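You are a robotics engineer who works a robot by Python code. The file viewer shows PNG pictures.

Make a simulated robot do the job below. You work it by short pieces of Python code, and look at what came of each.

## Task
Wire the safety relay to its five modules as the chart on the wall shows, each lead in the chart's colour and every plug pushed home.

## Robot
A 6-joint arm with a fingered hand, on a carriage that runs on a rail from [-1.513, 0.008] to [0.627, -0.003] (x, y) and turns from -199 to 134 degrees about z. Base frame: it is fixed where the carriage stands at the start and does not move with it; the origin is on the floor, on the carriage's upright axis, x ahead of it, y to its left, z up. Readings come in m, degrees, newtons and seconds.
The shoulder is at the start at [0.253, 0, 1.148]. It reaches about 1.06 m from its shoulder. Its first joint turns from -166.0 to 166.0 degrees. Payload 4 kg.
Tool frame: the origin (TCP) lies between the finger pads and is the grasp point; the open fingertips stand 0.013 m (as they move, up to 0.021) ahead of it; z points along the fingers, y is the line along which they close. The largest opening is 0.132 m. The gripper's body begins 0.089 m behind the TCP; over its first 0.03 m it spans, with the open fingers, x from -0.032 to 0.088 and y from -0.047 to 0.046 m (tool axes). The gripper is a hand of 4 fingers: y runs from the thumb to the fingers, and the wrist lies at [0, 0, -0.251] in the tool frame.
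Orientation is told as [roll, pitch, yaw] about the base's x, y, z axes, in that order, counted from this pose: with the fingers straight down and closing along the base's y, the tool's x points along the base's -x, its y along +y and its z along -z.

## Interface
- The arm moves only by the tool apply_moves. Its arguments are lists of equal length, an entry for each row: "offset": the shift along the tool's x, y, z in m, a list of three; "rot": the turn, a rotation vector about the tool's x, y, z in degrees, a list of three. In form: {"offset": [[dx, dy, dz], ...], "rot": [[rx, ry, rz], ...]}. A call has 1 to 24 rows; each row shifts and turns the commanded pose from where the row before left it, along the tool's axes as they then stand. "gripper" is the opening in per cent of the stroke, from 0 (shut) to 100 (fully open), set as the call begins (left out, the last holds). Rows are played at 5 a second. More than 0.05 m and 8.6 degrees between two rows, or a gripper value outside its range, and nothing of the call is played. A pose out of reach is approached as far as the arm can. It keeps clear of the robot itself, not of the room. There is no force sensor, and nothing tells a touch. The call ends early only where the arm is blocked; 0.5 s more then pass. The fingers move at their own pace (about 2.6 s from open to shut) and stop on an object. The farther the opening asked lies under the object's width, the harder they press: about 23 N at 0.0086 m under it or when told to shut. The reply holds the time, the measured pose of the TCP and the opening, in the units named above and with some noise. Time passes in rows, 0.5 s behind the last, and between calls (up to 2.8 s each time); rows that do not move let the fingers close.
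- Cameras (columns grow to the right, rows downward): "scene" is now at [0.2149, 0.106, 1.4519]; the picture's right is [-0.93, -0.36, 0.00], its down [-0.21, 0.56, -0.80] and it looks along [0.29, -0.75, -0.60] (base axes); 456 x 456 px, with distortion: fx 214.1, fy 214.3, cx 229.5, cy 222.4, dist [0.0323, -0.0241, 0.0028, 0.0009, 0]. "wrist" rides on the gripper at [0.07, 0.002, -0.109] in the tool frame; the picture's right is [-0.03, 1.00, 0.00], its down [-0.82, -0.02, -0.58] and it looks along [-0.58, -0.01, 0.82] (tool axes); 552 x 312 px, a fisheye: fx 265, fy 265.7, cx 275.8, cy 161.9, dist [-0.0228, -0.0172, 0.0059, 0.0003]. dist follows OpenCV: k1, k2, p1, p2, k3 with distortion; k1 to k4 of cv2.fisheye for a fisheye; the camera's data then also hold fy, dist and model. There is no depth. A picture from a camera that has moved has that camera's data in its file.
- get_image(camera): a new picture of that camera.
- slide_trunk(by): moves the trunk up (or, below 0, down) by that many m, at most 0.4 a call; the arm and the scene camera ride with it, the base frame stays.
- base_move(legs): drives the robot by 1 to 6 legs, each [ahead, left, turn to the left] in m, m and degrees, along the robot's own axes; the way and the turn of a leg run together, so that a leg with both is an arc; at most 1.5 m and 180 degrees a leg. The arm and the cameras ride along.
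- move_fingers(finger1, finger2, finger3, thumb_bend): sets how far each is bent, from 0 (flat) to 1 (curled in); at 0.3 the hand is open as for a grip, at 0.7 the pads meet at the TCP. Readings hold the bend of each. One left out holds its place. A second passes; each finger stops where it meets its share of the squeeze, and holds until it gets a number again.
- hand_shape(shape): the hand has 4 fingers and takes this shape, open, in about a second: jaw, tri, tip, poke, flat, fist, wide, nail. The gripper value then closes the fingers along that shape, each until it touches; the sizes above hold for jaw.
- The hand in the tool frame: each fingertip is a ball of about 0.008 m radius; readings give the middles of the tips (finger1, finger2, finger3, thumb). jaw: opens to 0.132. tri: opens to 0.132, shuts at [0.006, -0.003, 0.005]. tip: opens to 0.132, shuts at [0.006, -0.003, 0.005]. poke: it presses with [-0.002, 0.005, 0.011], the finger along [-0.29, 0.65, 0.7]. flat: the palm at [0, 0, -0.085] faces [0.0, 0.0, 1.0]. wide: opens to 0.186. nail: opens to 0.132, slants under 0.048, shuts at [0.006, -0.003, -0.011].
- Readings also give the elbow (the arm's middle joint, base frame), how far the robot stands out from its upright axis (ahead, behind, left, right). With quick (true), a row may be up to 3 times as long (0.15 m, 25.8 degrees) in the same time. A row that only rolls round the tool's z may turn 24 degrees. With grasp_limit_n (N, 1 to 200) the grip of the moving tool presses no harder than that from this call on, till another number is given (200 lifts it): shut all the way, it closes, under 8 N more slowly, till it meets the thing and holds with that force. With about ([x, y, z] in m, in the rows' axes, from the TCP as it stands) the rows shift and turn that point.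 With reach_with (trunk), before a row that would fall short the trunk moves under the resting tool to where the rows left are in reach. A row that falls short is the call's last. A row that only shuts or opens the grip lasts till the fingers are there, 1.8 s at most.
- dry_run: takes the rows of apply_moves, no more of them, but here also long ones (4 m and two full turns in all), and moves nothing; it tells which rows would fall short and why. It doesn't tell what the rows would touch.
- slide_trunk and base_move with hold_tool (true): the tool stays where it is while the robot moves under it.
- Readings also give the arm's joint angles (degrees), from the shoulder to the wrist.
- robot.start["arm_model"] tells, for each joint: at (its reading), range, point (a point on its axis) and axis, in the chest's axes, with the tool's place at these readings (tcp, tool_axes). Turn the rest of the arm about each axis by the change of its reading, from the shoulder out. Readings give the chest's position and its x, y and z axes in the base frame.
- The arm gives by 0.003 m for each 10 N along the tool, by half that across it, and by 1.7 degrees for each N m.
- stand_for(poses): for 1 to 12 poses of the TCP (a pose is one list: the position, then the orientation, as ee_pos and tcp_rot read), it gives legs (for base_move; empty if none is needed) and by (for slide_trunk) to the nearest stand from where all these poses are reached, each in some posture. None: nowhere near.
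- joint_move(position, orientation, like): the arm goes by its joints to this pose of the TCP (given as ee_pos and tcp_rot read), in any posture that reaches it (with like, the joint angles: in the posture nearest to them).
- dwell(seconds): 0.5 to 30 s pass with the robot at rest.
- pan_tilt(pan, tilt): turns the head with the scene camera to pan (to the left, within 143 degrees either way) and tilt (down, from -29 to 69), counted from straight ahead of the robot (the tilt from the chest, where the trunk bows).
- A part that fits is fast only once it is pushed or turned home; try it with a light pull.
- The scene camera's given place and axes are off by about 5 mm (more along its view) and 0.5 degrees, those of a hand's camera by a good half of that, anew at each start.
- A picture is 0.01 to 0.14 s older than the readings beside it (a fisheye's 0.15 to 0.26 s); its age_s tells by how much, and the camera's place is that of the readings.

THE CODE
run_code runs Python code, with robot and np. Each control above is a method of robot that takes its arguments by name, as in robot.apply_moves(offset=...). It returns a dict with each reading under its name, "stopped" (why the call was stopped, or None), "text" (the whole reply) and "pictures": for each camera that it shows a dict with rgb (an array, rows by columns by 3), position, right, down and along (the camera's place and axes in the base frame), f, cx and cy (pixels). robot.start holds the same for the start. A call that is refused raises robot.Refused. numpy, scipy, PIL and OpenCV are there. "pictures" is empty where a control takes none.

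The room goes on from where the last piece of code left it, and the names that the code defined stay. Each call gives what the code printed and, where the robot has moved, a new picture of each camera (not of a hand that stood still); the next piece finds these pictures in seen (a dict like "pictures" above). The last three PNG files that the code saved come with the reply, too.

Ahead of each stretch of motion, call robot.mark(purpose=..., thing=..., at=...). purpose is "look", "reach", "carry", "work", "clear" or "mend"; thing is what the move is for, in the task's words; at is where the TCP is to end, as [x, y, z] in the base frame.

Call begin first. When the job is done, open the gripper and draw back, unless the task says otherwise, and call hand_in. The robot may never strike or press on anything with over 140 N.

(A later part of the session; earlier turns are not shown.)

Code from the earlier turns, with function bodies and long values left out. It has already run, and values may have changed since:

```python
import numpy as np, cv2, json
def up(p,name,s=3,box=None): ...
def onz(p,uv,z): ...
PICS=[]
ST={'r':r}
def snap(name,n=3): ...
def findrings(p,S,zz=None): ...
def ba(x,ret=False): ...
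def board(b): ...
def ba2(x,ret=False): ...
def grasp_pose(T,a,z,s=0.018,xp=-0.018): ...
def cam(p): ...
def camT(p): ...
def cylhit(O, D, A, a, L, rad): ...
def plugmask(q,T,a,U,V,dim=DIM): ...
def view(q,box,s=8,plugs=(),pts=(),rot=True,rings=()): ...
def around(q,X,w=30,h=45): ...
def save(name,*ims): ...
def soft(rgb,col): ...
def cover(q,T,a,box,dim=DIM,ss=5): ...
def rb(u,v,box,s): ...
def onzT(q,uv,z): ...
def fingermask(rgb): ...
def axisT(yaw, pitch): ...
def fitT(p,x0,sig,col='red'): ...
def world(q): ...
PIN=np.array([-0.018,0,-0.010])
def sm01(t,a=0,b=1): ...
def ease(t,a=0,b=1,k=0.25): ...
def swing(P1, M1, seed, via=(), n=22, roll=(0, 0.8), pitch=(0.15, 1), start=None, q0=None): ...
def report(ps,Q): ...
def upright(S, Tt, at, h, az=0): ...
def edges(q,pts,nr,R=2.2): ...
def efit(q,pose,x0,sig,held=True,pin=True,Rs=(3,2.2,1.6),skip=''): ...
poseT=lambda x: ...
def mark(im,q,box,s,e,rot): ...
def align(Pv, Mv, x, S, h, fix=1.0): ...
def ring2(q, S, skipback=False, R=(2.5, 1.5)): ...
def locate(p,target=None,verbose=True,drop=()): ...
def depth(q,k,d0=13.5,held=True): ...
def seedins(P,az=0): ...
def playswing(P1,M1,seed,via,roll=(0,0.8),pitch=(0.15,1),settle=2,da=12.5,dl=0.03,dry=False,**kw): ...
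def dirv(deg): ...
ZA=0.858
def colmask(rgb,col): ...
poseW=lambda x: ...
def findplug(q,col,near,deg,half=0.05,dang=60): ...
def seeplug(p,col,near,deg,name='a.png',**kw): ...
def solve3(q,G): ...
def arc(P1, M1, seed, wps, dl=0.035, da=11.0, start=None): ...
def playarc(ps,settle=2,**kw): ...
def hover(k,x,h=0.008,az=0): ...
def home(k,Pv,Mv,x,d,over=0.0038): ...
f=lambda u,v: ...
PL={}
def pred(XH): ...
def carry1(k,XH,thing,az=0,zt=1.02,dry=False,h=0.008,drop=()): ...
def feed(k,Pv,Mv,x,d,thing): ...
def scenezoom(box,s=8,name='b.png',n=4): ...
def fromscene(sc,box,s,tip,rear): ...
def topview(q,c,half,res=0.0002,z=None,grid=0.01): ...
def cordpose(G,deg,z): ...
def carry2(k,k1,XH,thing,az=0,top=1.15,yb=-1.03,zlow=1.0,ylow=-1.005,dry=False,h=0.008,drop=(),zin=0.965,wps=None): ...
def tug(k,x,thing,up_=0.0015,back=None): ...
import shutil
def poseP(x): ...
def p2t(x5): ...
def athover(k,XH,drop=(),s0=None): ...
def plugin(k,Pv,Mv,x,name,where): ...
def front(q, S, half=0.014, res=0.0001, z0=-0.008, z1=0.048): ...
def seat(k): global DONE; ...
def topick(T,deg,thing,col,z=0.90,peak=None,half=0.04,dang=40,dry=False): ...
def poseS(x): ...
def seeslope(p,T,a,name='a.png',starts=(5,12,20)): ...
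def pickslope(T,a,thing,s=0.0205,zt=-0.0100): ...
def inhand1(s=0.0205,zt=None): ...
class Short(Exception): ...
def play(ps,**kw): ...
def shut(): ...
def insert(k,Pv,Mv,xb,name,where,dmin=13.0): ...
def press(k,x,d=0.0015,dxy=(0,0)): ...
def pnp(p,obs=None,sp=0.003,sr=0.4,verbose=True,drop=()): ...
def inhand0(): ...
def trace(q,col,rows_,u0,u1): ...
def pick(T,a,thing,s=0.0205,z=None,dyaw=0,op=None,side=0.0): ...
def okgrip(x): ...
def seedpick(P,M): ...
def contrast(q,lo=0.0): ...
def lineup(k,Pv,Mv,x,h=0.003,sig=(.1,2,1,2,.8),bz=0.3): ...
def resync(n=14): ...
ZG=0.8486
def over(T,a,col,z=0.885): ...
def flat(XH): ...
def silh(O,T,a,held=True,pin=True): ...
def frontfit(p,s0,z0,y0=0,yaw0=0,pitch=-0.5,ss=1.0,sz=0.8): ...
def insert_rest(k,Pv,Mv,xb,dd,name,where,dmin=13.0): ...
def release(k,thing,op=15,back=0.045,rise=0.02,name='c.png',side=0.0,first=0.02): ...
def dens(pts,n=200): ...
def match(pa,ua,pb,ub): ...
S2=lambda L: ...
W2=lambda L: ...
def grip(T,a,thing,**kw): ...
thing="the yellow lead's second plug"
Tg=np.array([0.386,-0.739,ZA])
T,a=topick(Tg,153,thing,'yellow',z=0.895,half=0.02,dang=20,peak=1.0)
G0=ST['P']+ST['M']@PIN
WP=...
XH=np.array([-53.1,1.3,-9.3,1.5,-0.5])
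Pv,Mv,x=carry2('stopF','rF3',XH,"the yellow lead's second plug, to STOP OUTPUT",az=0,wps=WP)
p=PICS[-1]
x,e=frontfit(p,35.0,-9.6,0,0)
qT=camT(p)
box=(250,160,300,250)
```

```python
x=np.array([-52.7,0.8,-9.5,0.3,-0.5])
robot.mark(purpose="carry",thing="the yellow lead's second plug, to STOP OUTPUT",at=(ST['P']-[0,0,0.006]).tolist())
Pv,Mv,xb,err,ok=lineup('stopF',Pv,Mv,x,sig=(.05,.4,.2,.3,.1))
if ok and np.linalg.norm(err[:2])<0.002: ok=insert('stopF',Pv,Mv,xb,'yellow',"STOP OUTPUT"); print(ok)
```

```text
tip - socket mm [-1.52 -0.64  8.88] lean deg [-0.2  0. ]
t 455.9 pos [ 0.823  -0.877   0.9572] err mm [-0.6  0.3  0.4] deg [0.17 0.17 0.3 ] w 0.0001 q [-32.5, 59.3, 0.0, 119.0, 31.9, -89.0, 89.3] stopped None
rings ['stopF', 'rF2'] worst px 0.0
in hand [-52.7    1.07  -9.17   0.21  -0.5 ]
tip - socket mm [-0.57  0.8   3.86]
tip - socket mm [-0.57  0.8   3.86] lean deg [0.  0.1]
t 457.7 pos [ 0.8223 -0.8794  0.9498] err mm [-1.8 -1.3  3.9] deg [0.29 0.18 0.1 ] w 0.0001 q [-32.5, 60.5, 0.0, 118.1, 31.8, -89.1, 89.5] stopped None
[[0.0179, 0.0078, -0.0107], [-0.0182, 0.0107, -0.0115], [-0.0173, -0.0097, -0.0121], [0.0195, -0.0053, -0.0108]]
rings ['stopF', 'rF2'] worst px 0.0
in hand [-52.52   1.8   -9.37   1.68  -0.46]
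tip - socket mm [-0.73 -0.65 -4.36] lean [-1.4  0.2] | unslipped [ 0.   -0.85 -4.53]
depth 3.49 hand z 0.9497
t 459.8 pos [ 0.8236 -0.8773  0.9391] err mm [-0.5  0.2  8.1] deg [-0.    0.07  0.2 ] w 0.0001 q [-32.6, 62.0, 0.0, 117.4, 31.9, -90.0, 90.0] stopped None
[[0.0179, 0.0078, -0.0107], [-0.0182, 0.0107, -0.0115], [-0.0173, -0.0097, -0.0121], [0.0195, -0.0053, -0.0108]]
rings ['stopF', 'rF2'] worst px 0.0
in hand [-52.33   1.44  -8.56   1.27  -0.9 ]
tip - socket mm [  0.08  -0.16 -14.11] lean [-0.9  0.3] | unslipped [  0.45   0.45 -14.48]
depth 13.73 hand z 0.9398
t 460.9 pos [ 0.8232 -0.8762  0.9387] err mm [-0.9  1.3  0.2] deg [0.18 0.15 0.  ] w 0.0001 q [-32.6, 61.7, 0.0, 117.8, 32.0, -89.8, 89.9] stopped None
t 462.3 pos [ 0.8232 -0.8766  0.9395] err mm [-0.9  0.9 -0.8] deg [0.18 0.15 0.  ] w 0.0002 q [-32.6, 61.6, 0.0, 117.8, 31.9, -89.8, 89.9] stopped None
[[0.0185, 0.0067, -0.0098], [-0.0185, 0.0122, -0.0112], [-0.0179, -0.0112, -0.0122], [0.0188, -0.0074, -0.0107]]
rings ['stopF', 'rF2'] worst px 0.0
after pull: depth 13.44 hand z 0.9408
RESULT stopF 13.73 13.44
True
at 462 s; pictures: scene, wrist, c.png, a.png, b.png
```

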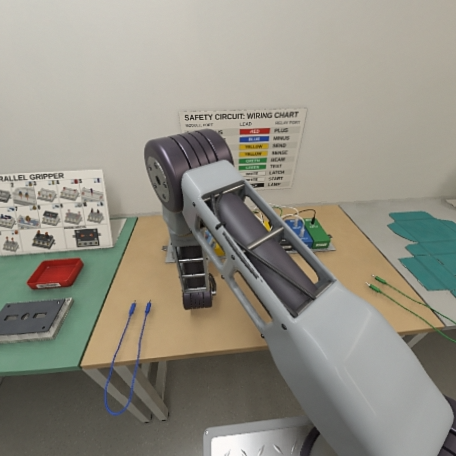

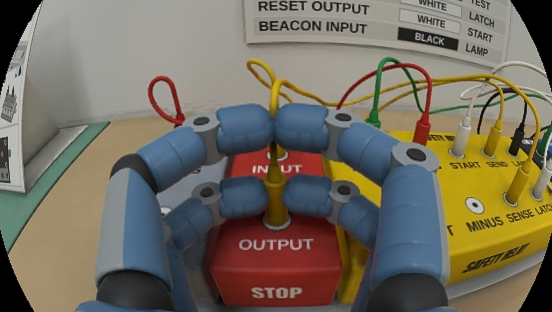

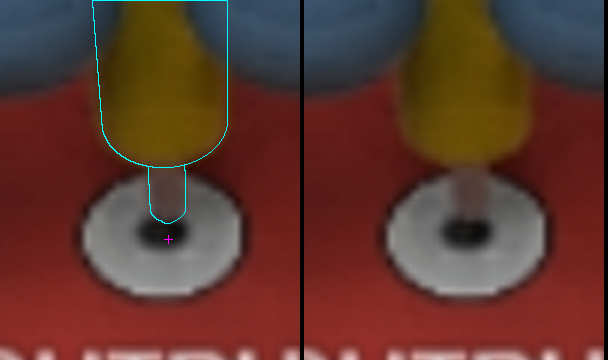

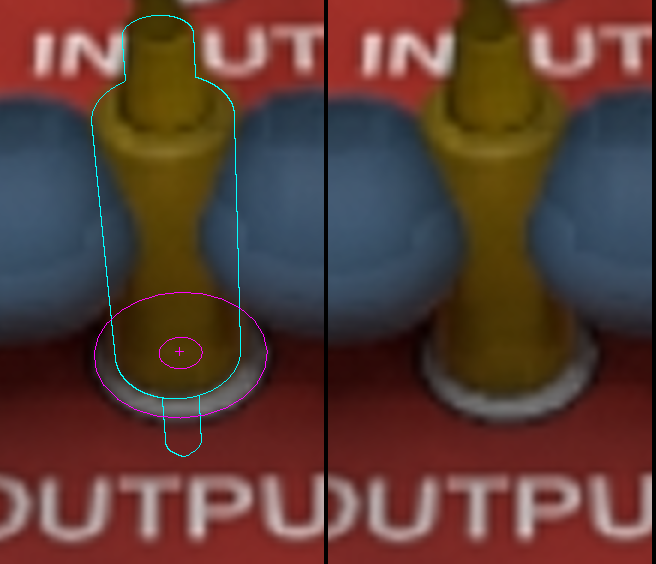

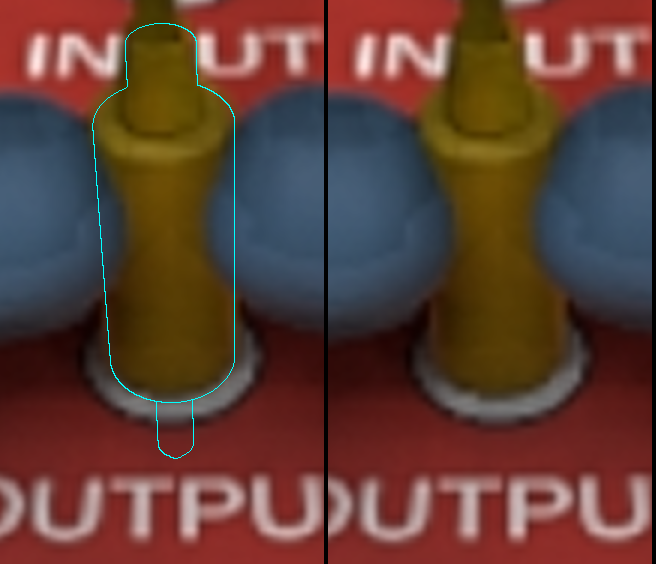

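```python
release('stopF',"the yellow plug in STOP OUTPUT",op=13)
sc=scenezoom((356,262,456,362),9,'b.png',n=6)
```

```text
t 465.1 pos [ 0.8236 -0.831   0.9608] err mm [-0.5  1.5  0.5] deg [0.09 0.1  0.3 ] w 0.0155 q [-36.0, 58.4, 0.0, 125.2, 35.5, -93.3, 92.3] stopped None
stopF by foot [13.61 -0.   -0.76] by shoulder [14.29  0.22 -0.53] elev 41.3
at 465 s; pictures: scene, wrist, c.png, b.png
```

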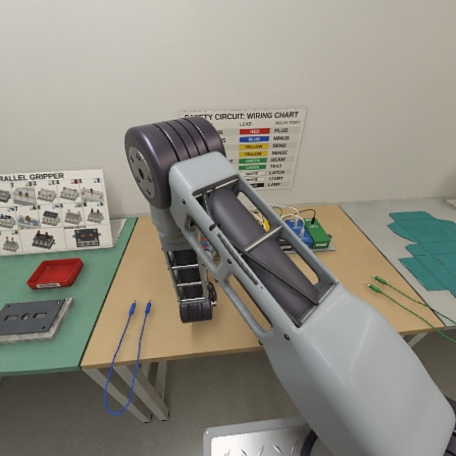

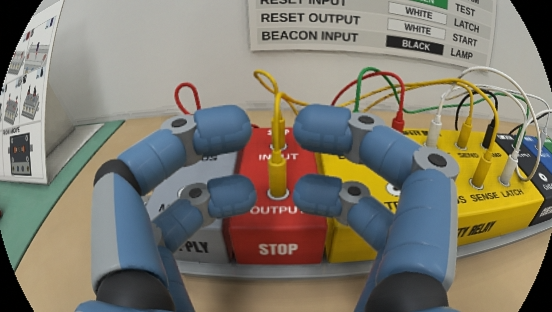

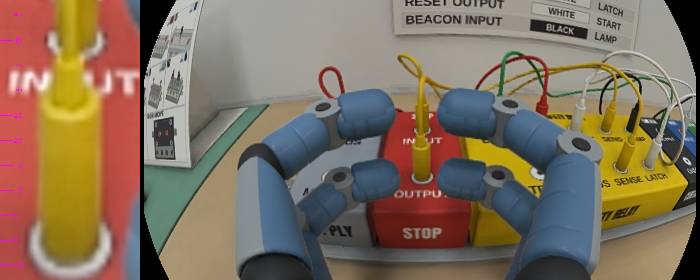

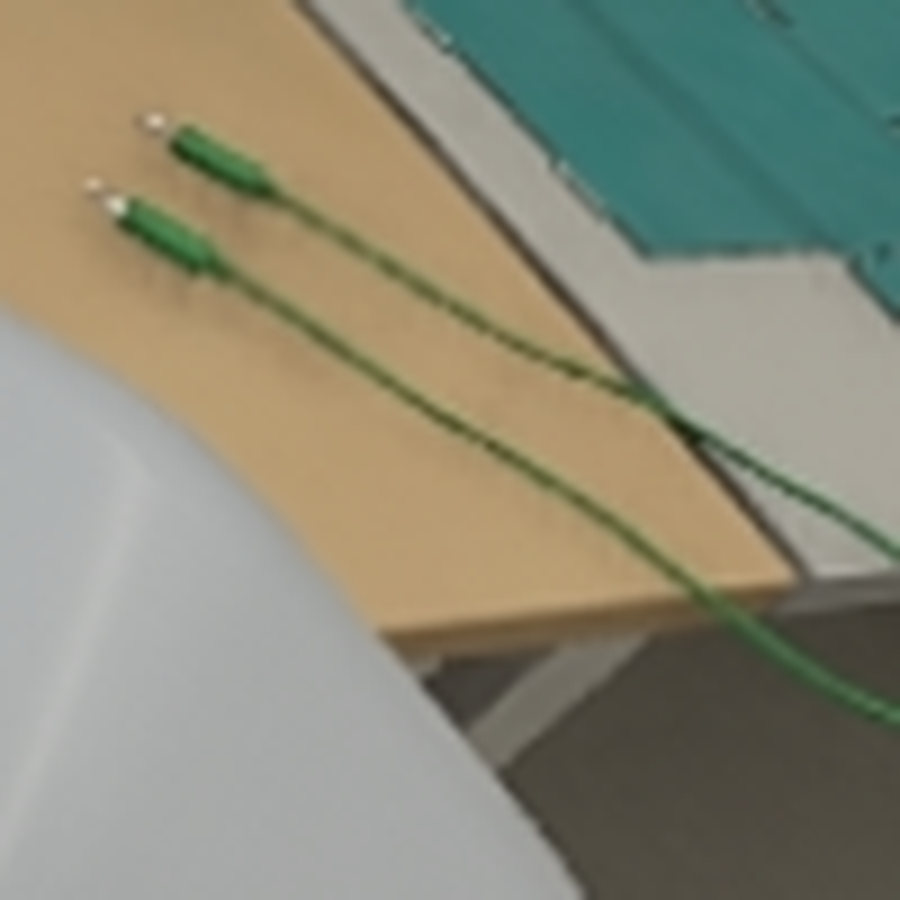

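```python
T,deg=fromscene(sc,(356,262),9,(88,183),(228,272)); T_,deg_=fromscene(sc,(356,262),9,(143,118),(282,198)); print(PL['g2L'],PL['g2R'])
thing="the green lead from CURTAIN CHECK to TEST"; Tg=(T+PL['g2L'][0])/2
topick(Tg,-56,thing,'green',z=0.895,dry=True,peak=1.0)
```

```text
[ 0.2779 -0.6729  0.858 ] -56.306993331201866 0.04812622713833055
[ 0.2396 -0.6991  0.858 ] -53.99527155990788 0.04790762548805359
(array([ 0.2772, -0.6714,  0.858 ]), np.float64(-55.66544132438673)) (array([ 0.2393, -0.6999,  0.858 ]), np.float64(-54.55867996016802))
[ 0.818 -0.821  0.945] wrist z 0.969 [-36.  57. 126.  35. -91.  91.] 0.006 2.0
[ 0.801 -0.815  0.955] wrist z 1.000 [-34.  52. 130.  33. -86.  88.] 0.019 5.6
[ 0.771 -0.806  0.972] wrist z 1.045 [-31.  45. 135.  31. -76.  82.] 0.032 8.4
[ 0.735 -0.794  0.989] wrist z 1.092 [-26.  37. 139.  28. -65.  74.] 0.039 9.5
[ 0.696 -0.782  0.999] wrist z 1.127 [-21.  30. 141.  25. -54.  65.] 0.039 10.1
[ 0.657 -0.77   1.   ] wrist z 1.148 [-16.  26. 143.  22. -46.  54.] 0.039 11.1
[ 0.618 -0.757  0.998] wrist z 1.163 [-10.  24. 143.  20. -38.  42.] 0.039 11.2
[ 0.58  -0.745  0.996] wrist z 1.173 [ -5.  22. 143.  18. -31.  30.] 0.039 11.4
[ 0.542 -0.733  0.993] wrist z 1.181 [  0.  21. 143.  16. -24.  17.] 0.039 11.6
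[ 0.505 -0.722  0.99 ] wrist z 1.187 [  6.  20. 142.  14. -18.   4.] 0.039 11.9
[ 0.469 -0.71   0.985] wrist z 1.190 [ 11.  20. 141.  12. -13. -11.] 0.039 12.3
[ 0.435 -0.7    0.981] wrist z 1.192 [ 16.  21. 139.  11.  -7. -25.] 0.037 12.5
[ 0.404 -0.69   0.976] wrist z 1.193 [ 21.  21. 137.   9.  -2. -40.] 0.035 12.5
[ 0.377 -0.681  0.971] wrist z 1.192 [ 25.  22. 135.   8.   2. -54.] 0.031 12.5
[ 0.354 -0.674  0.965] wrist z 1.191 [ 28.  24. 133.   7.   7. -68.] 0.028 12.4
[ 0.335 -0.668  0.96 ] wrist z 1.189 [ 31.  25. 130.   5.  11. -82.] 0.024 12.4
[ 0.319 -0.663  0.953] wrist z 1.186 [ 34.  27. 128.   4.  14. -95.] 0.022 12.4
[ 0.304 -0.658  0.946] wrist z 1.181 [  36.   29.  125.    3.   17. -109.] 0.02 12.4
[ 0.291 -0.654  0.937] wrist z 1.174 [  38.   31.  123.    2.   20. -122.] 0.019 12.4
[ 0.28  -0.65   0.928] wrist z 1.167 [  40.   33.  120.    2.   23. -135.] 0.017 12.4
[ 0.27  -0.647  0.919] wrist z 1.159 [  41.   35.  117.    1.   25. -148.] 0.016 12.4
[ 0.263 -0.645  0.911] wrist z 1.152 [  42.   37.  115.    0.   27. -158.] 0.012 10.3
[ 0.259 -0.644  0.907] wrist z 1.147 [  42.   38.  114.    0.   28. -165.] 0.007 6.2
[ 0.258 -0.644  0.905] wrist z 1.146 [  42.   38.  114.    0.   29. -167.] 0.002 2.1
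at 465 s; pictures: none, as the robot has not moved
```

```python
def topick2(T,deg,thing,col,wf,z=0.895,half=0.02,dang=20,dry=False):
    P1,M1=grasp_pose(np.array([T[0],T[1],ZA]),dirv(deg),z,0.0205); G0=ST['P']+ST['M']@PIN; G1=P1+M1@PIN; w=[]
    for f_,zz,tilt,rf in wf:
        g=G0+(G1-G0)*f_; g[2]=zz
        if not w: g[1]=max(g[1],G0[1]+0.04)
        w.append((g,tilt,rf))
    ps,Q=arc(P1,M1,seedpick(P1,M1),w,dl=0.042,da=13.5)
    if dry: report(ps,Q); return
    robot.mark(purpose="reach",thing=thing,at=[P1[0],P1[1],ZG])
    r=playarc(ps,settle=3); p=snap('pre_'+col)
    return seeplug(p,col,np.array(T[:2])-dirv(deg)[:2]*0.028,deg,half=half,dang=dang)
wf=[(0.2,0.99,66,0.08),(0.38,1.0,40,0.17),(0.54,0.995,4,0.27),(0.87,0.955,0,0.68)]
topick2(Tg,-56,thing,'green',wf,dry=True)
T,a=topick2(Tg,-56,thing,'green',wf)
```

```text
[ 0.818 -0.82   0.945] wrist z 0.967 [-36.  57. 126.  35. -92.  91.] 0.006 1.6
[ 0.801 -0.814  0.955] wrist z 0.993 [-34.  53. 130.  34. -88.  88.] 0.02 4.8
[ 0.771 -0.803  0.97 ] wrist z 1.034 [-31.  46. 135.  31. -80.  83.] 0.033 7.7
[ 0.735 -0.79   0.984] wrist z 1.079 [-27.  39. 140.  28. -70.  76.] 0.039 9.2
[ 0.696 -0.778  0.992] wrist z 1.118 [-21.  32. 142.  25. -57.  69.] 0.039 10.1
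[ 0.657 -0.768  0.997] wrist z 1.154 [-15.  25. 142.  21. -41.  60.] 0.039 10.9
[ 0.619 -0.758  1.   ] wrist z 1.186 [ -8.  21. 140.  17. -24.  51.] 0.037 12.2
[ 0.59  -0.749  1.   ] wrist z 1.210 [ -2.  19. 135.  13.  -8.  43.] 0.029 12.4
[ 0.569 -0.742  0.999] wrist z 1.227 [  1.  20. 130.   8.   8.  38.] 0.022 12.5
[ 0.548 -0.735  0.997] wrist z 1.236 [  4.  22. 123.   4.  23.  32.] 0.021 12.7
[ 0.518 -0.726  0.995] wrist z 1.236 [  7.  24. 120.   2.  32.  22.] 0.032 12.2
[ 0.48  -0.714  0.99 ] wrist z 1.231 [ 11.  24. 121.   1.  32.   6.] 0.04 12.0
[ 0.445 -0.703  0.985] wrist z 1.226 [ 16.  25. 121.   1.  32. -11.] 0.038 13.2
[ 0.413 -0.693  0.978] wrist z 1.219 [ 20.  26. 122.   0.  32. -28.] 0.035 13.4
[ 0.385 -0.684  0.972] wrist z 1.212 [ 24.  26. 121.   0.  31. -46.] 0.033 13.5
[ 0.359 -0.675  0.964] wrist z 1.205 [ 28.  28. 121.   0.  31. -63.] 0.031 13.7
[ 0.336 -0.668  0.957] wrist z 1.198 [ 31.  29. 120.   0.  31. -80.] 0.028 13.7
[ 0.317 -0.662  0.949] wrist z 1.190 [ 34.  30. 119.   0.  31. -97.] 0.026 13.8
[ 0.3   -0.657  0.94 ] wrist z 1.181 [  36.   32.  118.    0.   30. -113.] 0.024 13.8
[ 0.286 -0.652  0.93 ] wrist z 1.171 [  38.   34.  117.    0.   30. -129.] 0.022 13.7
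[ 0.273 -0.648  0.92 ] wrist z 1.161 [  40.   35.  116.    0.   29. -144.] 0.02 13.7
[ 0.264 -0.645  0.912] wrist z 1.153 [  41.   37.  114.    0.   29. -157.] 0.015 11.3
[ 0.26  -0.644  0.907] wrist z 1.148 [  42.   38.  114.    0.   29. -164.] 0.008 6.8
[ 0.258 -0.644  0.905] wrist z 1.146 [  42.   38.  114.    0.   29. -167.] 0.003 2.3
t 468.6 pos [ 0.4304 -0.6923  0.9689] err mm [-0.8 -1.8  0.7] deg [0.06 0.08 0.13] w 0.0155 q [19.8, 25.5, 0.0, 121.3, 0.3, 31.7, -28.3] stopped None
t 471.3 pos [ 0.246  -0.6291  0.8963] err mm [-2.2 -0.5  1.3] deg [0.08 0.06 0.  ] w 0.0155 q [42.1, 38.0, 0.0, 113.3, -0.1, 28.9, -166.6] stopped None
green plug [ 281.4 -668.3  -54.6] score 327 in tool [-52.4   7.4  38.2]
at 471 s; pictures: scene, wrist, a.png
```

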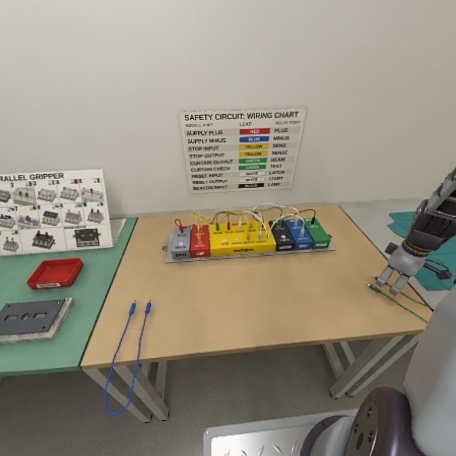

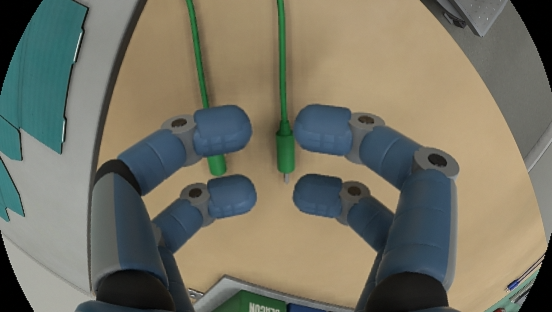

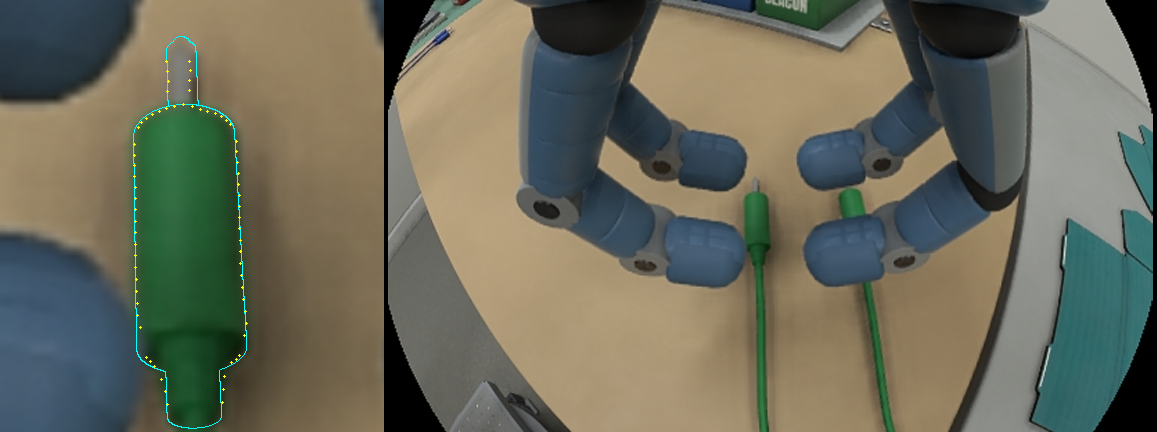

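```python
Pn,Mn=resync(30); ST['P'],ST['M']=Pn,Mn
XH,good=grip(T,a,thing,op=14,side=0.001)
carry1('curF',XH,thing,az=0,zt=1.04,dry=True)
```

```text
84 shift mm [-0.4  -0.42  1.11] deg [-0.03  0.02  0.01] rms 0.43
t 473.0 pos [ 0.2519 -0.6254  0.8486] err mm [-0.3 -0.2  0. ] deg [ 0.14 -0.02  0.27] w 0.0176 q [42.1, 43.0, 0.0, 114.0, -0.1, 23.1, -168.1] stopped None
[[0.0183, 0.0173, -0.0101], [-0.0176, 0.0176, -0.0105], [-0.0177, -0.0173, -0.0105], [0.0195, -0.0171, -0.0092]]
t 475.1 pos [ 0.2518 -0.6254  0.849 ] err mm [-0.4 -0.2  0.4] deg [ 0.14 -0.02  0.27] w 0.0002 q [42.1, 43.0, 0.0, 113.9, -0.1, 23.2, -168.1] stopped None
[[0.018, 0.0063, -0.0091], [-0.0181, 0.0114, -0.011], [-0.0176, -0.0115, -0.0105], [0.0178, -0.0086, -0.0099]]
in hand [-52.5    1.82 -10.2    2.41  -3.42] at pinch [34.59  0.37 -8.14] score 34.7
in hand [-52.07   1.76  -9.66   2.19  -0.5 ] at pinch [34.1   0.46 -9.37]
grip ok True
[ 0.263 -0.64   0.865] wrist z 1.106 [  42.   42.  114.   -0.   24. -168.] 0.007 0.1
[ 0.263 -0.64   0.886] wrist z 1.127 [  42.   40.  114.   -0.   26. -168.] 0.02 0.1
[ 0.265 -0.642  0.919] wrist z 1.160 [  42.   35.  116.   -0.   27. -165.] 0.034 3.4
[ 0.272 -0.649  0.95 ] wrist z 1.190 [  40.   31.  118.   -0.   28. -151.] 0.032 12.0
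[ 0.281 -0.657  0.968] wrist z 1.207 [  39.   28.  119.   -0.   28. -137.] 0.022 12.3
[ 0.289 -0.665  0.981] wrist z 1.220 [  37.   27.  119.   -0.   28. -123.] 0.02 12.4
[ 0.298 -0.673  0.992] wrist z 1.230 [  35.   25.  120.   -1.   28. -109.] 0.019 12.4
[ 0.307 -0.682  1.002] wrist z 1.238 [ 33.  24. 120.  -1.  28. -94.] 0.018 12.4
[ 0.316 -0.69   1.009] wrist z 1.245 [ 31.  23. 120.  -1.  28. -80.] 0.018 12.4
[ 0.325 -0.699  1.015] wrist z 1.250 [ 29.  23. 120.  -1.  28. -66.] 0.018 12.3
[ 0.335 -0.708  1.02 ] wrist z 1.255 [ 28.  22. 119.  -2.  28. -51.] 0.018 12.2
[ 0.345 -0.717  1.024] wrist z 1.258 [ 26.  22. 119.  -2.  28. -37.] 0.017 12.0
[ 0.354 -0.726  1.027] wrist z 1.259 [ 24.  22. 119.  -2.  25. -24.] 0.016 11.9
[ 0.363 -0.735  1.03 ] wrist z 1.260 [ 23.  21. 120.  -3.  22. -11.] 0.016 11.7
[ 0.372 -0.743  1.032] wrist z 1.259 [ 21.  21. 121.  -3.  19.   2.] 0.015 11.5
[ 0.381 -0.752  1.035] wrist z 1.257 [ 20.  20. 122.  -4.  14.  14.] 0.015 11.4
[ 0.39  -0.761  1.036] wrist z 1.254 [ 19.  20. 123.  -4.   9.  26.] 0.014 11.3
[ 0.4   -0.77   1.038] wrist z 1.248 [ 18.  20. 125.  -5.   3.  38.] 0.015 11.1
[ 0.411 -0.781  1.039] wrist z 1.240 [ 17.  20. 127.  -6.  -3.  49.] 0.015 11.1
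[ 0.425 -0.793  1.04 ] wrist z 1.228 [ 16.  20. 129.  -6. -12.  60.] 0.018 11.0
[ 0.443 -0.809  1.038] wrist z 1.205 [ 15.  22. 132.  -8. -24.  70.] 0.023 11.0
[ 0.464 -0.825  1.028] wrist z 1.169 [ 14.  26. 134.  -9. -39.  78.] 0.025 11.0
[ 0.483 -0.841  1.013] wrist z 1.123 [ 13.  33. 135. -10. -55.  84.] 0.025 11.1
[ 0.498 -0.854  0.993] wrist z 1.065 [ 13.  42. 134. -12. -73.  88.] 0.025 11.2
[ 0.502 -0.863  0.969] wrist z 1.005 [ 13.  51. 131. -13. -88.  89.] 0.023 9.3
[ 0.502 -0.865  0.95 ] wrist z 0.971 [ 13.  56. 129. -14. -95.  89.] 0.019 3.6
[ 0.502 -0.866  0.944] wrist z 0.959 [ 13.  58. 128. -14. -97.  89.] 0.006 1.2
at 475 s; pictures: scene, wrist, a.png, c.png
```

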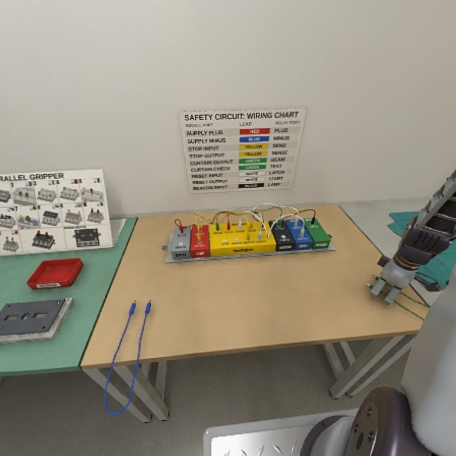

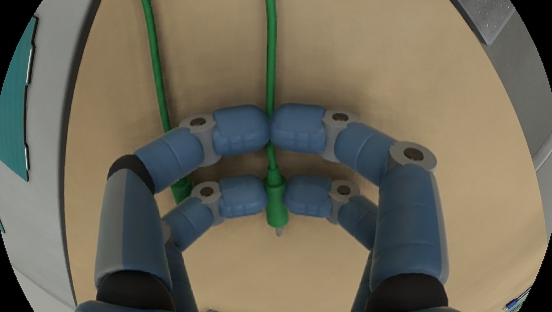

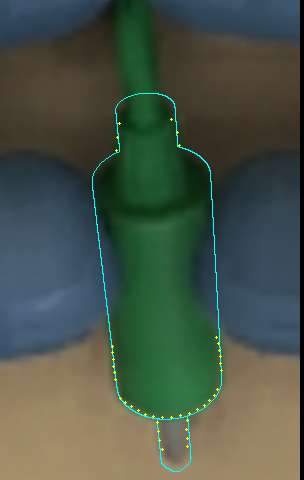

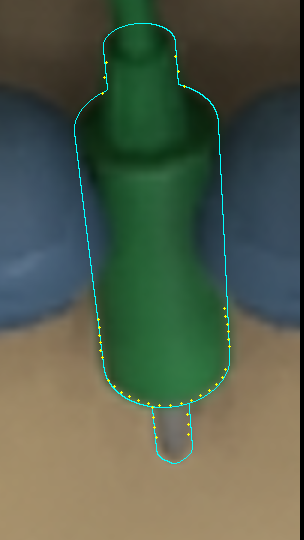

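```python
XH=np.array([-52.6,1.7,-9.3,2.0,-0.5])
Pv,Mv,x=carry1('curF',XH,"the green lead's plug, to CURTAIN CHECK",az=0,zt=1.04)
shutil.copy('a.png','b.png')
p=PICS[-1]; x,e=frontfit(p,34.6,-9.4,0,0); qT=camT(p); box=(250,160,300,250)
save('a.png',mark(view(qT,box,6,[poseT(x)],rot=False),qT,box,6,e,False))
```

```text
t 478.5 pos [ 0.387  -0.7524  1.0239] err mm [-0.2  0.1  1.3] deg [-0.08  0.   -0.12] w 0.0002 q [21.5, 20.8, 0.0, 120.9, -2.9, 18.7, 1.7] stopped None
t 481.6 pos [ 0.5019 -0.8746  0.962 ] err mm [-0.2  0.9 -0.1] deg [0.09 0.01 0.  ] w 0.0002 q [13.2, 58.1, 0.0, 128.4, -13.9, -96.7, 89.1] stopped None
[[0.0179, 0.0047, -0.0102], [-0.018, 0.0094, -0.0119], [-0.0178, -0.0099, -0.0111], [0.0178, -0.0086, -0.0099]]
rings ['rF1', 'rF2', 'curF'] worst px 0.1
in hand [-52.49   0.78 -11.54   1.27  -3.98] at pinch [34.58  0.01 -9.15] score 21.5
tip - socket mm [-1.16  3.45  8.79] lean [-0.7  3.5]
in hand [-52.83   0.73 -10.12   1.27  -0.51] at pinch [34.84 -0.04 -9.81]
at 482 s; pictures: scene, wrist, b.png, a.png
```

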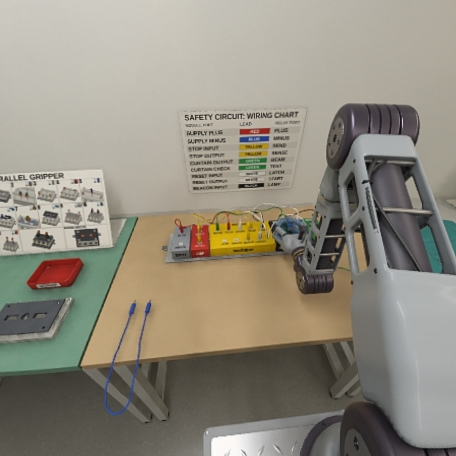

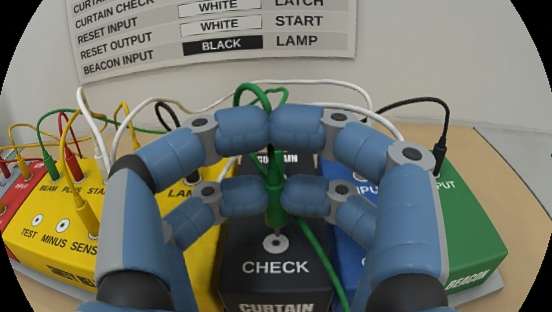

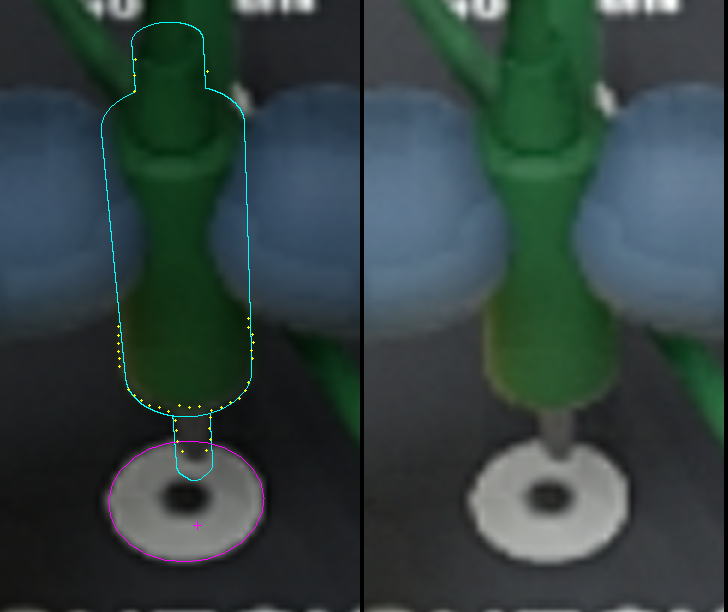

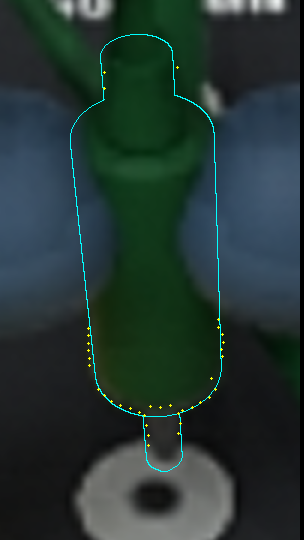

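```python
x=np.array([-52.6,0.7,-9.55,1.0,-0.5])
robot.mark(purpose="carry",thing="the green lead's plug, to CURTAIN CHECK",at=(ST['P']-[0,0,0.006]).tolist())
Pv,Mv,xb,err,ok=lineup('curF',Pv,Mv,x,sig=(.05,.4,.15,.3,.1))
if ok and np.linalg.norm(err[:2])<0.002: ok=insert('curF',Pv,Mv,xb,'green',"CURTAIN CHECK"); print(ok)
```

```text
tip - socket mm [-1.09  1.16  8.7 ] lean deg [-0.4 -0. ]
t 482.7 pos [ 0.5026 -0.8776  0.9569] err mm [-0.3 -0.9  0.5] deg [ 0.06 -0.01  0.  ] w 0.0002 q [13.1, 58.9, 0.0, 127.7, -13.7, -96.9, 89.6] stopped None
rings ['rF1', 'rF2', 'curF'] worst px 0.0
in hand [-52.61   0.37  -9.31   1.09  -0.49]
tip - socket mm [ 0.43 -0.62  2.83]
tip - socket mm [ 0.43 -0.62  2.83] lean deg [-0.  0.]
t 484.4 pos [ 0.5021 -0.8752  0.9469] err mm [-0.3  0.9  0.3] deg [ 0.08 -0.02  0.2 ] w 0.0002 q [13.1, 60.3, 0.0, 127.1, -13.8, -97.6, 89.5] stopped None
[[0.0179, 0.0047, -0.0102], [-0.018, 0.0094, -0.0119], [-0.0178, -0.0099, -0.0111], [0.0178, -0.0086, -0.0099]]
rings ['rF1', 'rF2', 'curF'] worst px 0.1
in hand [-52.59   0.41  -9.76   0.17  -0.39]
tip - socket mm [ 0.07  0.31 -5.93] lean [ 1.  -0.1] | unslipped [ 0.11 -0.15 -5.94]
depth 6.3 hand z 0.9482
t 486.3 pos [ 0.5022 -0.8744  0.9388] err mm [-0.2  1.6  5. ] deg [-0.11 -0.16  0.1 ] w 0.0002 q [13.1, 61.5, 0.0, 126.4, -13.8, -98.2, 89.3] stopped None
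[[0.0179, 0.0047, -0.0102], [-0.018, 0.0094, -0.0119], [-0.018, -0.0106, -0.0122], [0.0178, -0.0086, -0.0099]]
rings ['rF1', 'rF2', 'curF'] worst px 0.1
in hand [-52.72   0.18  -9.32   0.24  -0.48]
tip - socket mm [  0.25  -0.2  -14.01] lean [ 0.9 -0.2] | unslipped [  0.05  -0.21 -13.9 ]
depth 13.87 hand z 0.9403
t 487.2 pos [ 0.5023 -0.8746  0.9384] err mm [-0.1  1.4  6.1] deg [-0.05 -0.07  0.1 ] w 0.0002 q [13.1, 61.6, 0.0, 126.3, -13.8, -98.2, 89.3] stopped None
rings ['rF1', 'rF2', 'curF'] worst px 0.1
in hand [-52.73   0.16  -9.25   0.11  -0.69]
tip - socket mm [  0.3   -0.44 -14.38] lean [1. 0.] | unslipped [  0.09  -0.39 -14.27]
depth 13.87 hand z 0.9399
t 487.9 pos [ 0.5022 -0.8746  0.9389] err mm [-0.2  1.4  1.1] deg [ 0.22 -0.16  0.2 ] w 0.0002 q [13.2, 61.3, 0.0, 126.5, -13.9, -97.9, 89.4] stopped None
t 489.3 pos [ 0.5008 -0.874   0.9408] err mm [-1.6  2.   1.2] deg [ 0.16 -0.15  0.  ] w 0.0003 q [13.2, 61.3, 0.0, 126.7, -13.8, -98.0, 89.3] stopped None
[[0.0175, 0.0066, -0.0096], [-0.0181, 0.0109, -0.0115], [-0.0187, -0.0119, -0.0109], [0.0178, -0.0086, -0.0099]]
rings ['rF1', 'rF2', 'curF'] worst px 0.1
after pull: depth 13.66 hand z 0.9408
RESULT curF 13.87 13.66
True
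at 489 s; pictures: scene, wrist, c.png, a.png, b.png
```

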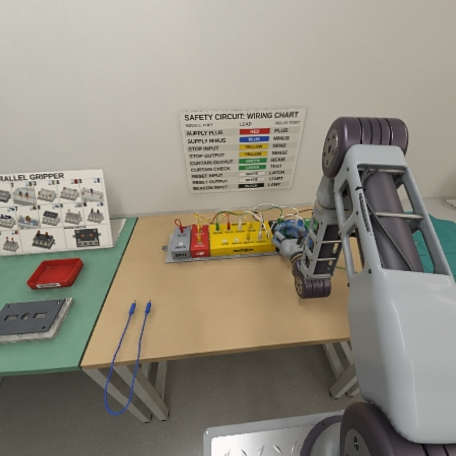

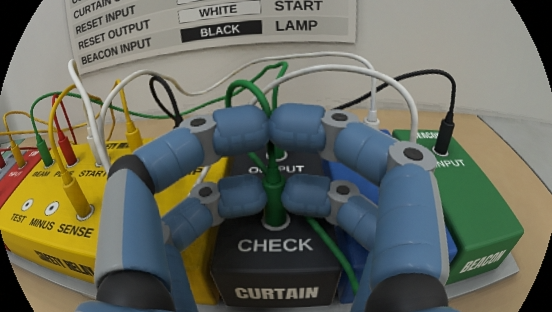

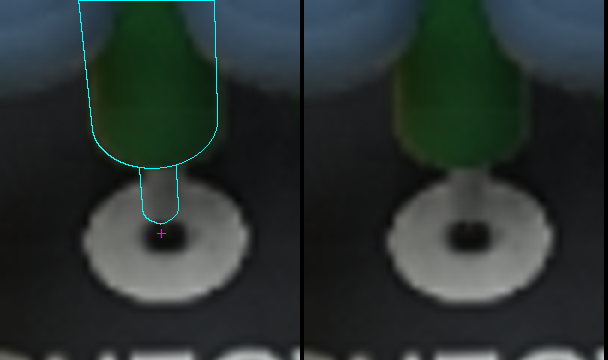

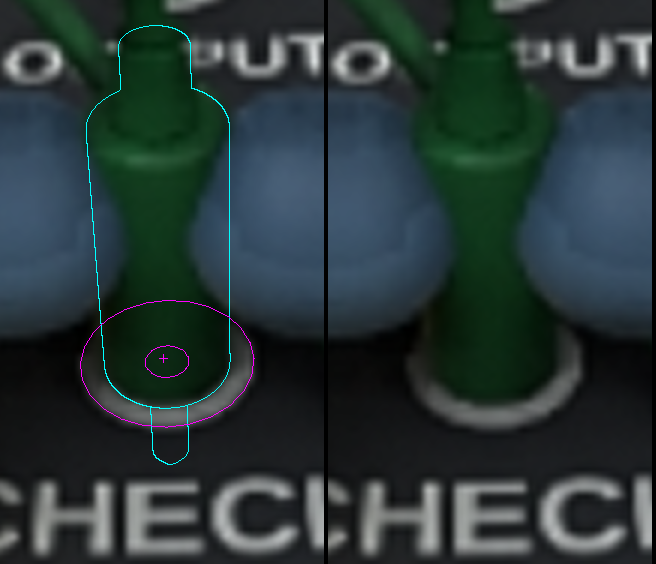

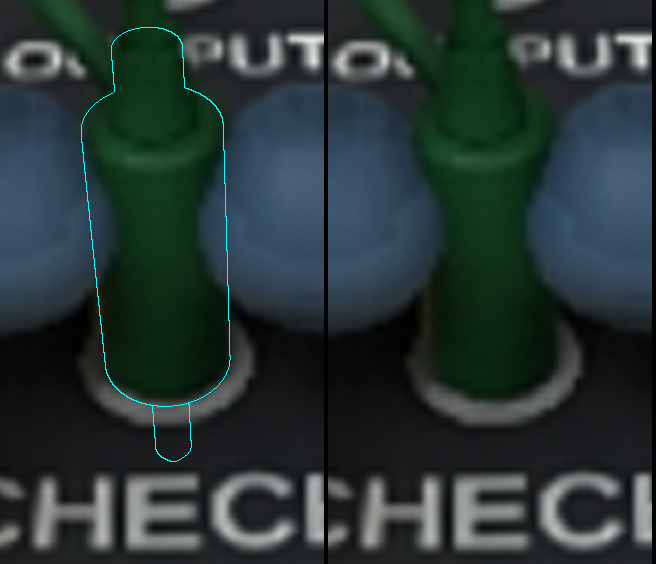

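```python
release('curF',"the green plug in CURTAIN CHECK",op=14)
sc=scenezoom((280,220,400,330),8,'b.png',n=6)
p=PICS[-1]; save('a.png',topview(cam(p),(0.36,-0.76),(0.16,0.10),res=0.0004))
```

```text
t 492.1 pos [ 0.5014 -0.8308  0.9587] err mm [-1.   0.2 -0.9] deg [ 0.08 -0.02  0.  ] w 0.0181 q [15.0, 58.9, 0.0, 134.4, -16.0, -103.3, 87.5] stopped None
curF by foot [13.74 -0.15 -0.68] by shoulder [13.84 -0.14 -0.51] elev 41.3
at 492 s; pictures: scene, wrist, c.png, b.png, a.png
```

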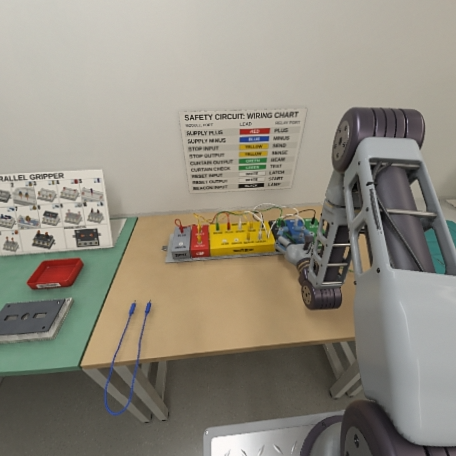

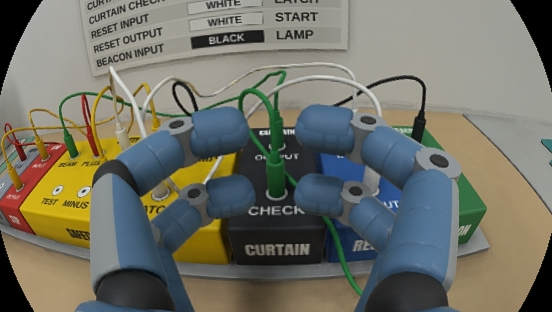

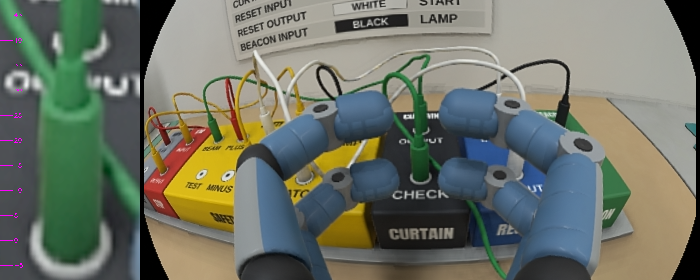

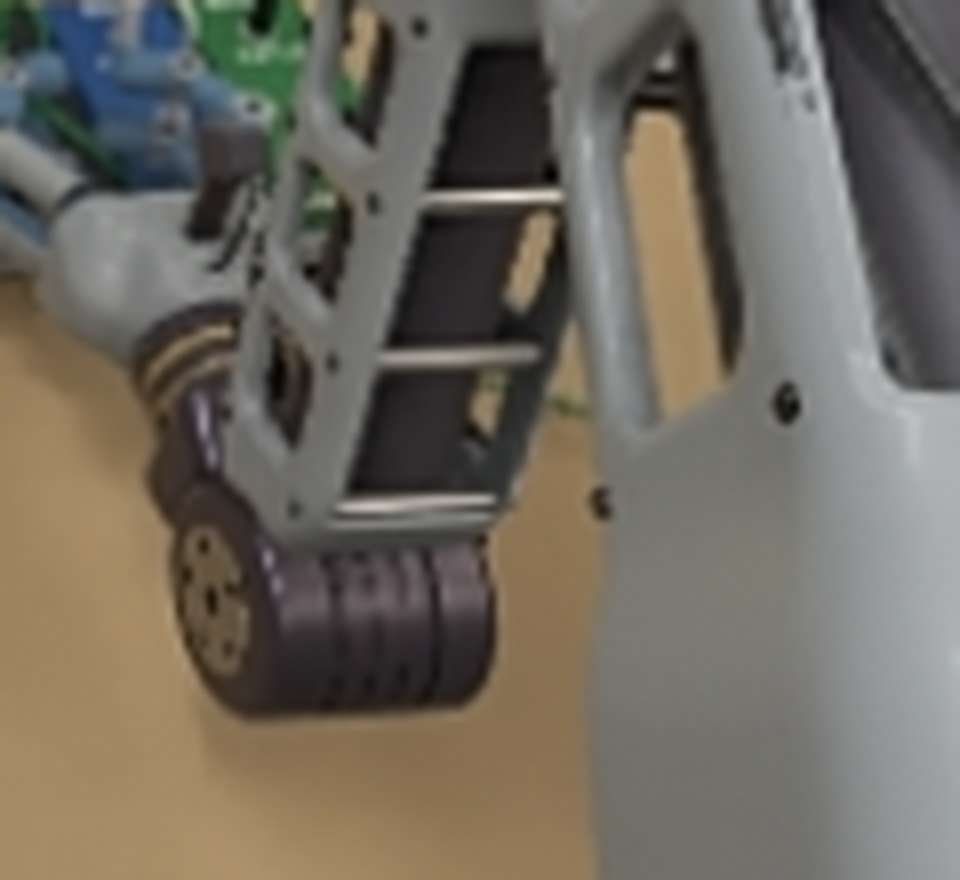

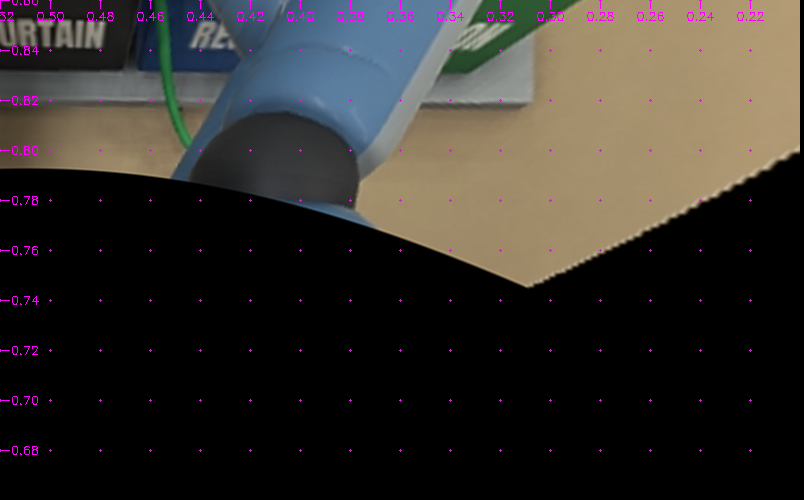

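```python
pts=onz(sc,np.array([(490,378),(560,405),(585,411)])/8+[280,220]-0.5,0.850); print(pts+[-0.004,0.004,0]); d=pts[2]-pts[0]; print(np.degrees(np.arctan2(d[1],d[0])))
print(onz(sc,np.array([(640,430),(700,450)])/8+[280,220]-0.5,0.853))
up(sc,'b.png',16,(335,250,385,290))
```

```text
[[ 0.3238 -0.7437  0.85  ]
 [ 0.3011 -0.7264  0.85  ]
 [ 0.292  -0.7223  0.85  ]]
146.11295151829663
[[ 0.2806 -0.7122  0.853 ]
 [ 0.2614 -0.6999  0.853 ]]
at 492 s; pictures: b.png
```

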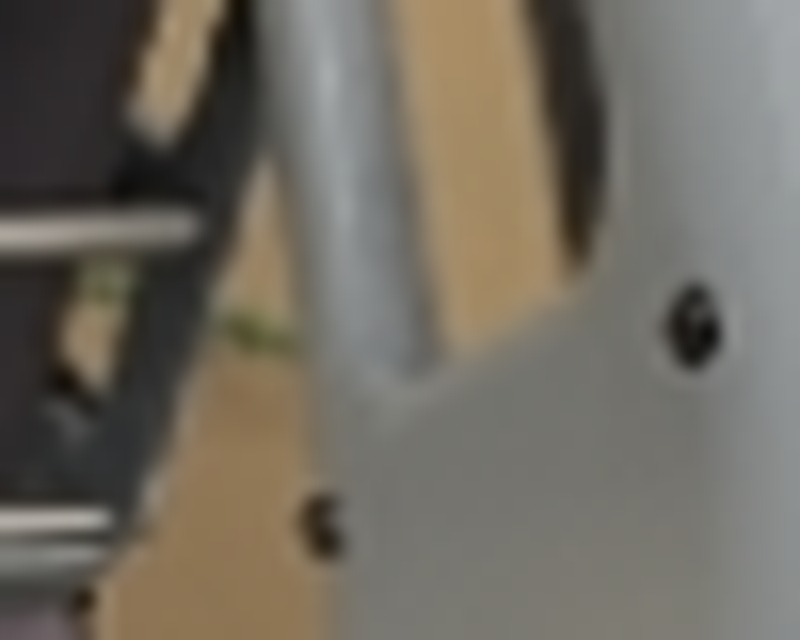

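```python
thing="the green lead's second plug"; Tg=np.array([0.218,-0.673,ZA])
wf=[(0.22,0.99,62,0.12),(0.45,1.0,36,0.3),(0.68,0.99,5,0.5),(0.92,0.955,0,0.82)]
topick2(Tg,147,thing,'green',wf,z=0.915,dry=True)
T,a=topick2(Tg,147,thing,'green',wf,z=0.915,half=0.05,dang=40)
```

```text
[ 0.499 -0.818  0.946] wrist z 0.971 [  15.   57.  136.  -15. -101.   87.] 0.006 2.3
[ 0.489 -0.809  0.958] wrist z 1.010 [ 16.  50. 139. -14. -91.  85.] 0.017 7.0
[ 0.468 -0.793  0.978] wrist z 1.069 [ 17.  40. 142. -13. -74.  81.] 0.029 11.5
[ 0.442 -0.779  0.991] wrist z 1.125 [ 18.  31. 141. -10. -53.  75.] 0.029 13.8
[ 0.415 -0.771  0.997] wrist z 1.168 [ 19.  25. 137.  -8. -31.  68.] 0.027 13.7
[ 0.389 -0.763  1.   ] wrist z 1.202 [ 21.  24. 130.  -6. -10.  60.] 0.027 13.6
[ 0.368 -0.754  0.998] wrist z 1.224 [ 22.  25. 121.  -4.  10.  54.] 0.024 13.4
[ 0.347 -0.743  0.994] wrist z 1.233 [ 24.  29. 111.  -2.  29.  48.] 0.025 13.3
[ 0.313 -0.725  0.984] wrist z 1.225 [ 29.  33. 106.  -1.  37.  36.] 0.039 10.3
[ 0.279 -0.708  0.965] wrist z 1.206 [ 32.  36. 105.  -0.  39.  20.] 0.041 12.0
[ 0.258 -0.698  0.944] wrist z 1.185 [ 35.  38. 104.   0.  38.   7.] 0.03 10.9
[ 0.249 -0.693  0.93 ] wrist z 1.171 [ 36.  39. 105.   0.  36.  -1.] 0.017 6.5
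[ 0.247 -0.692  0.925] wrist z 1.166 [ 36.  40. 105.   0.  36.  -3.] 0.006 2.2
t 495.4 pos [ 0.2626 -0.703   0.9152] err mm [ 0.6 -1.4  0.2] deg [ 0.14  0.03 -0.  ] w 0.0181 q [35.9, 39.8, 0.0, 104.3, -0.1, 35.9, -3.3] stopped None
green plug [ 213.7 -672.3  154.7] score 324 in tool [-57.6   1.   57.3]
at 495 s; pictures: scene, wrist, a.png
```

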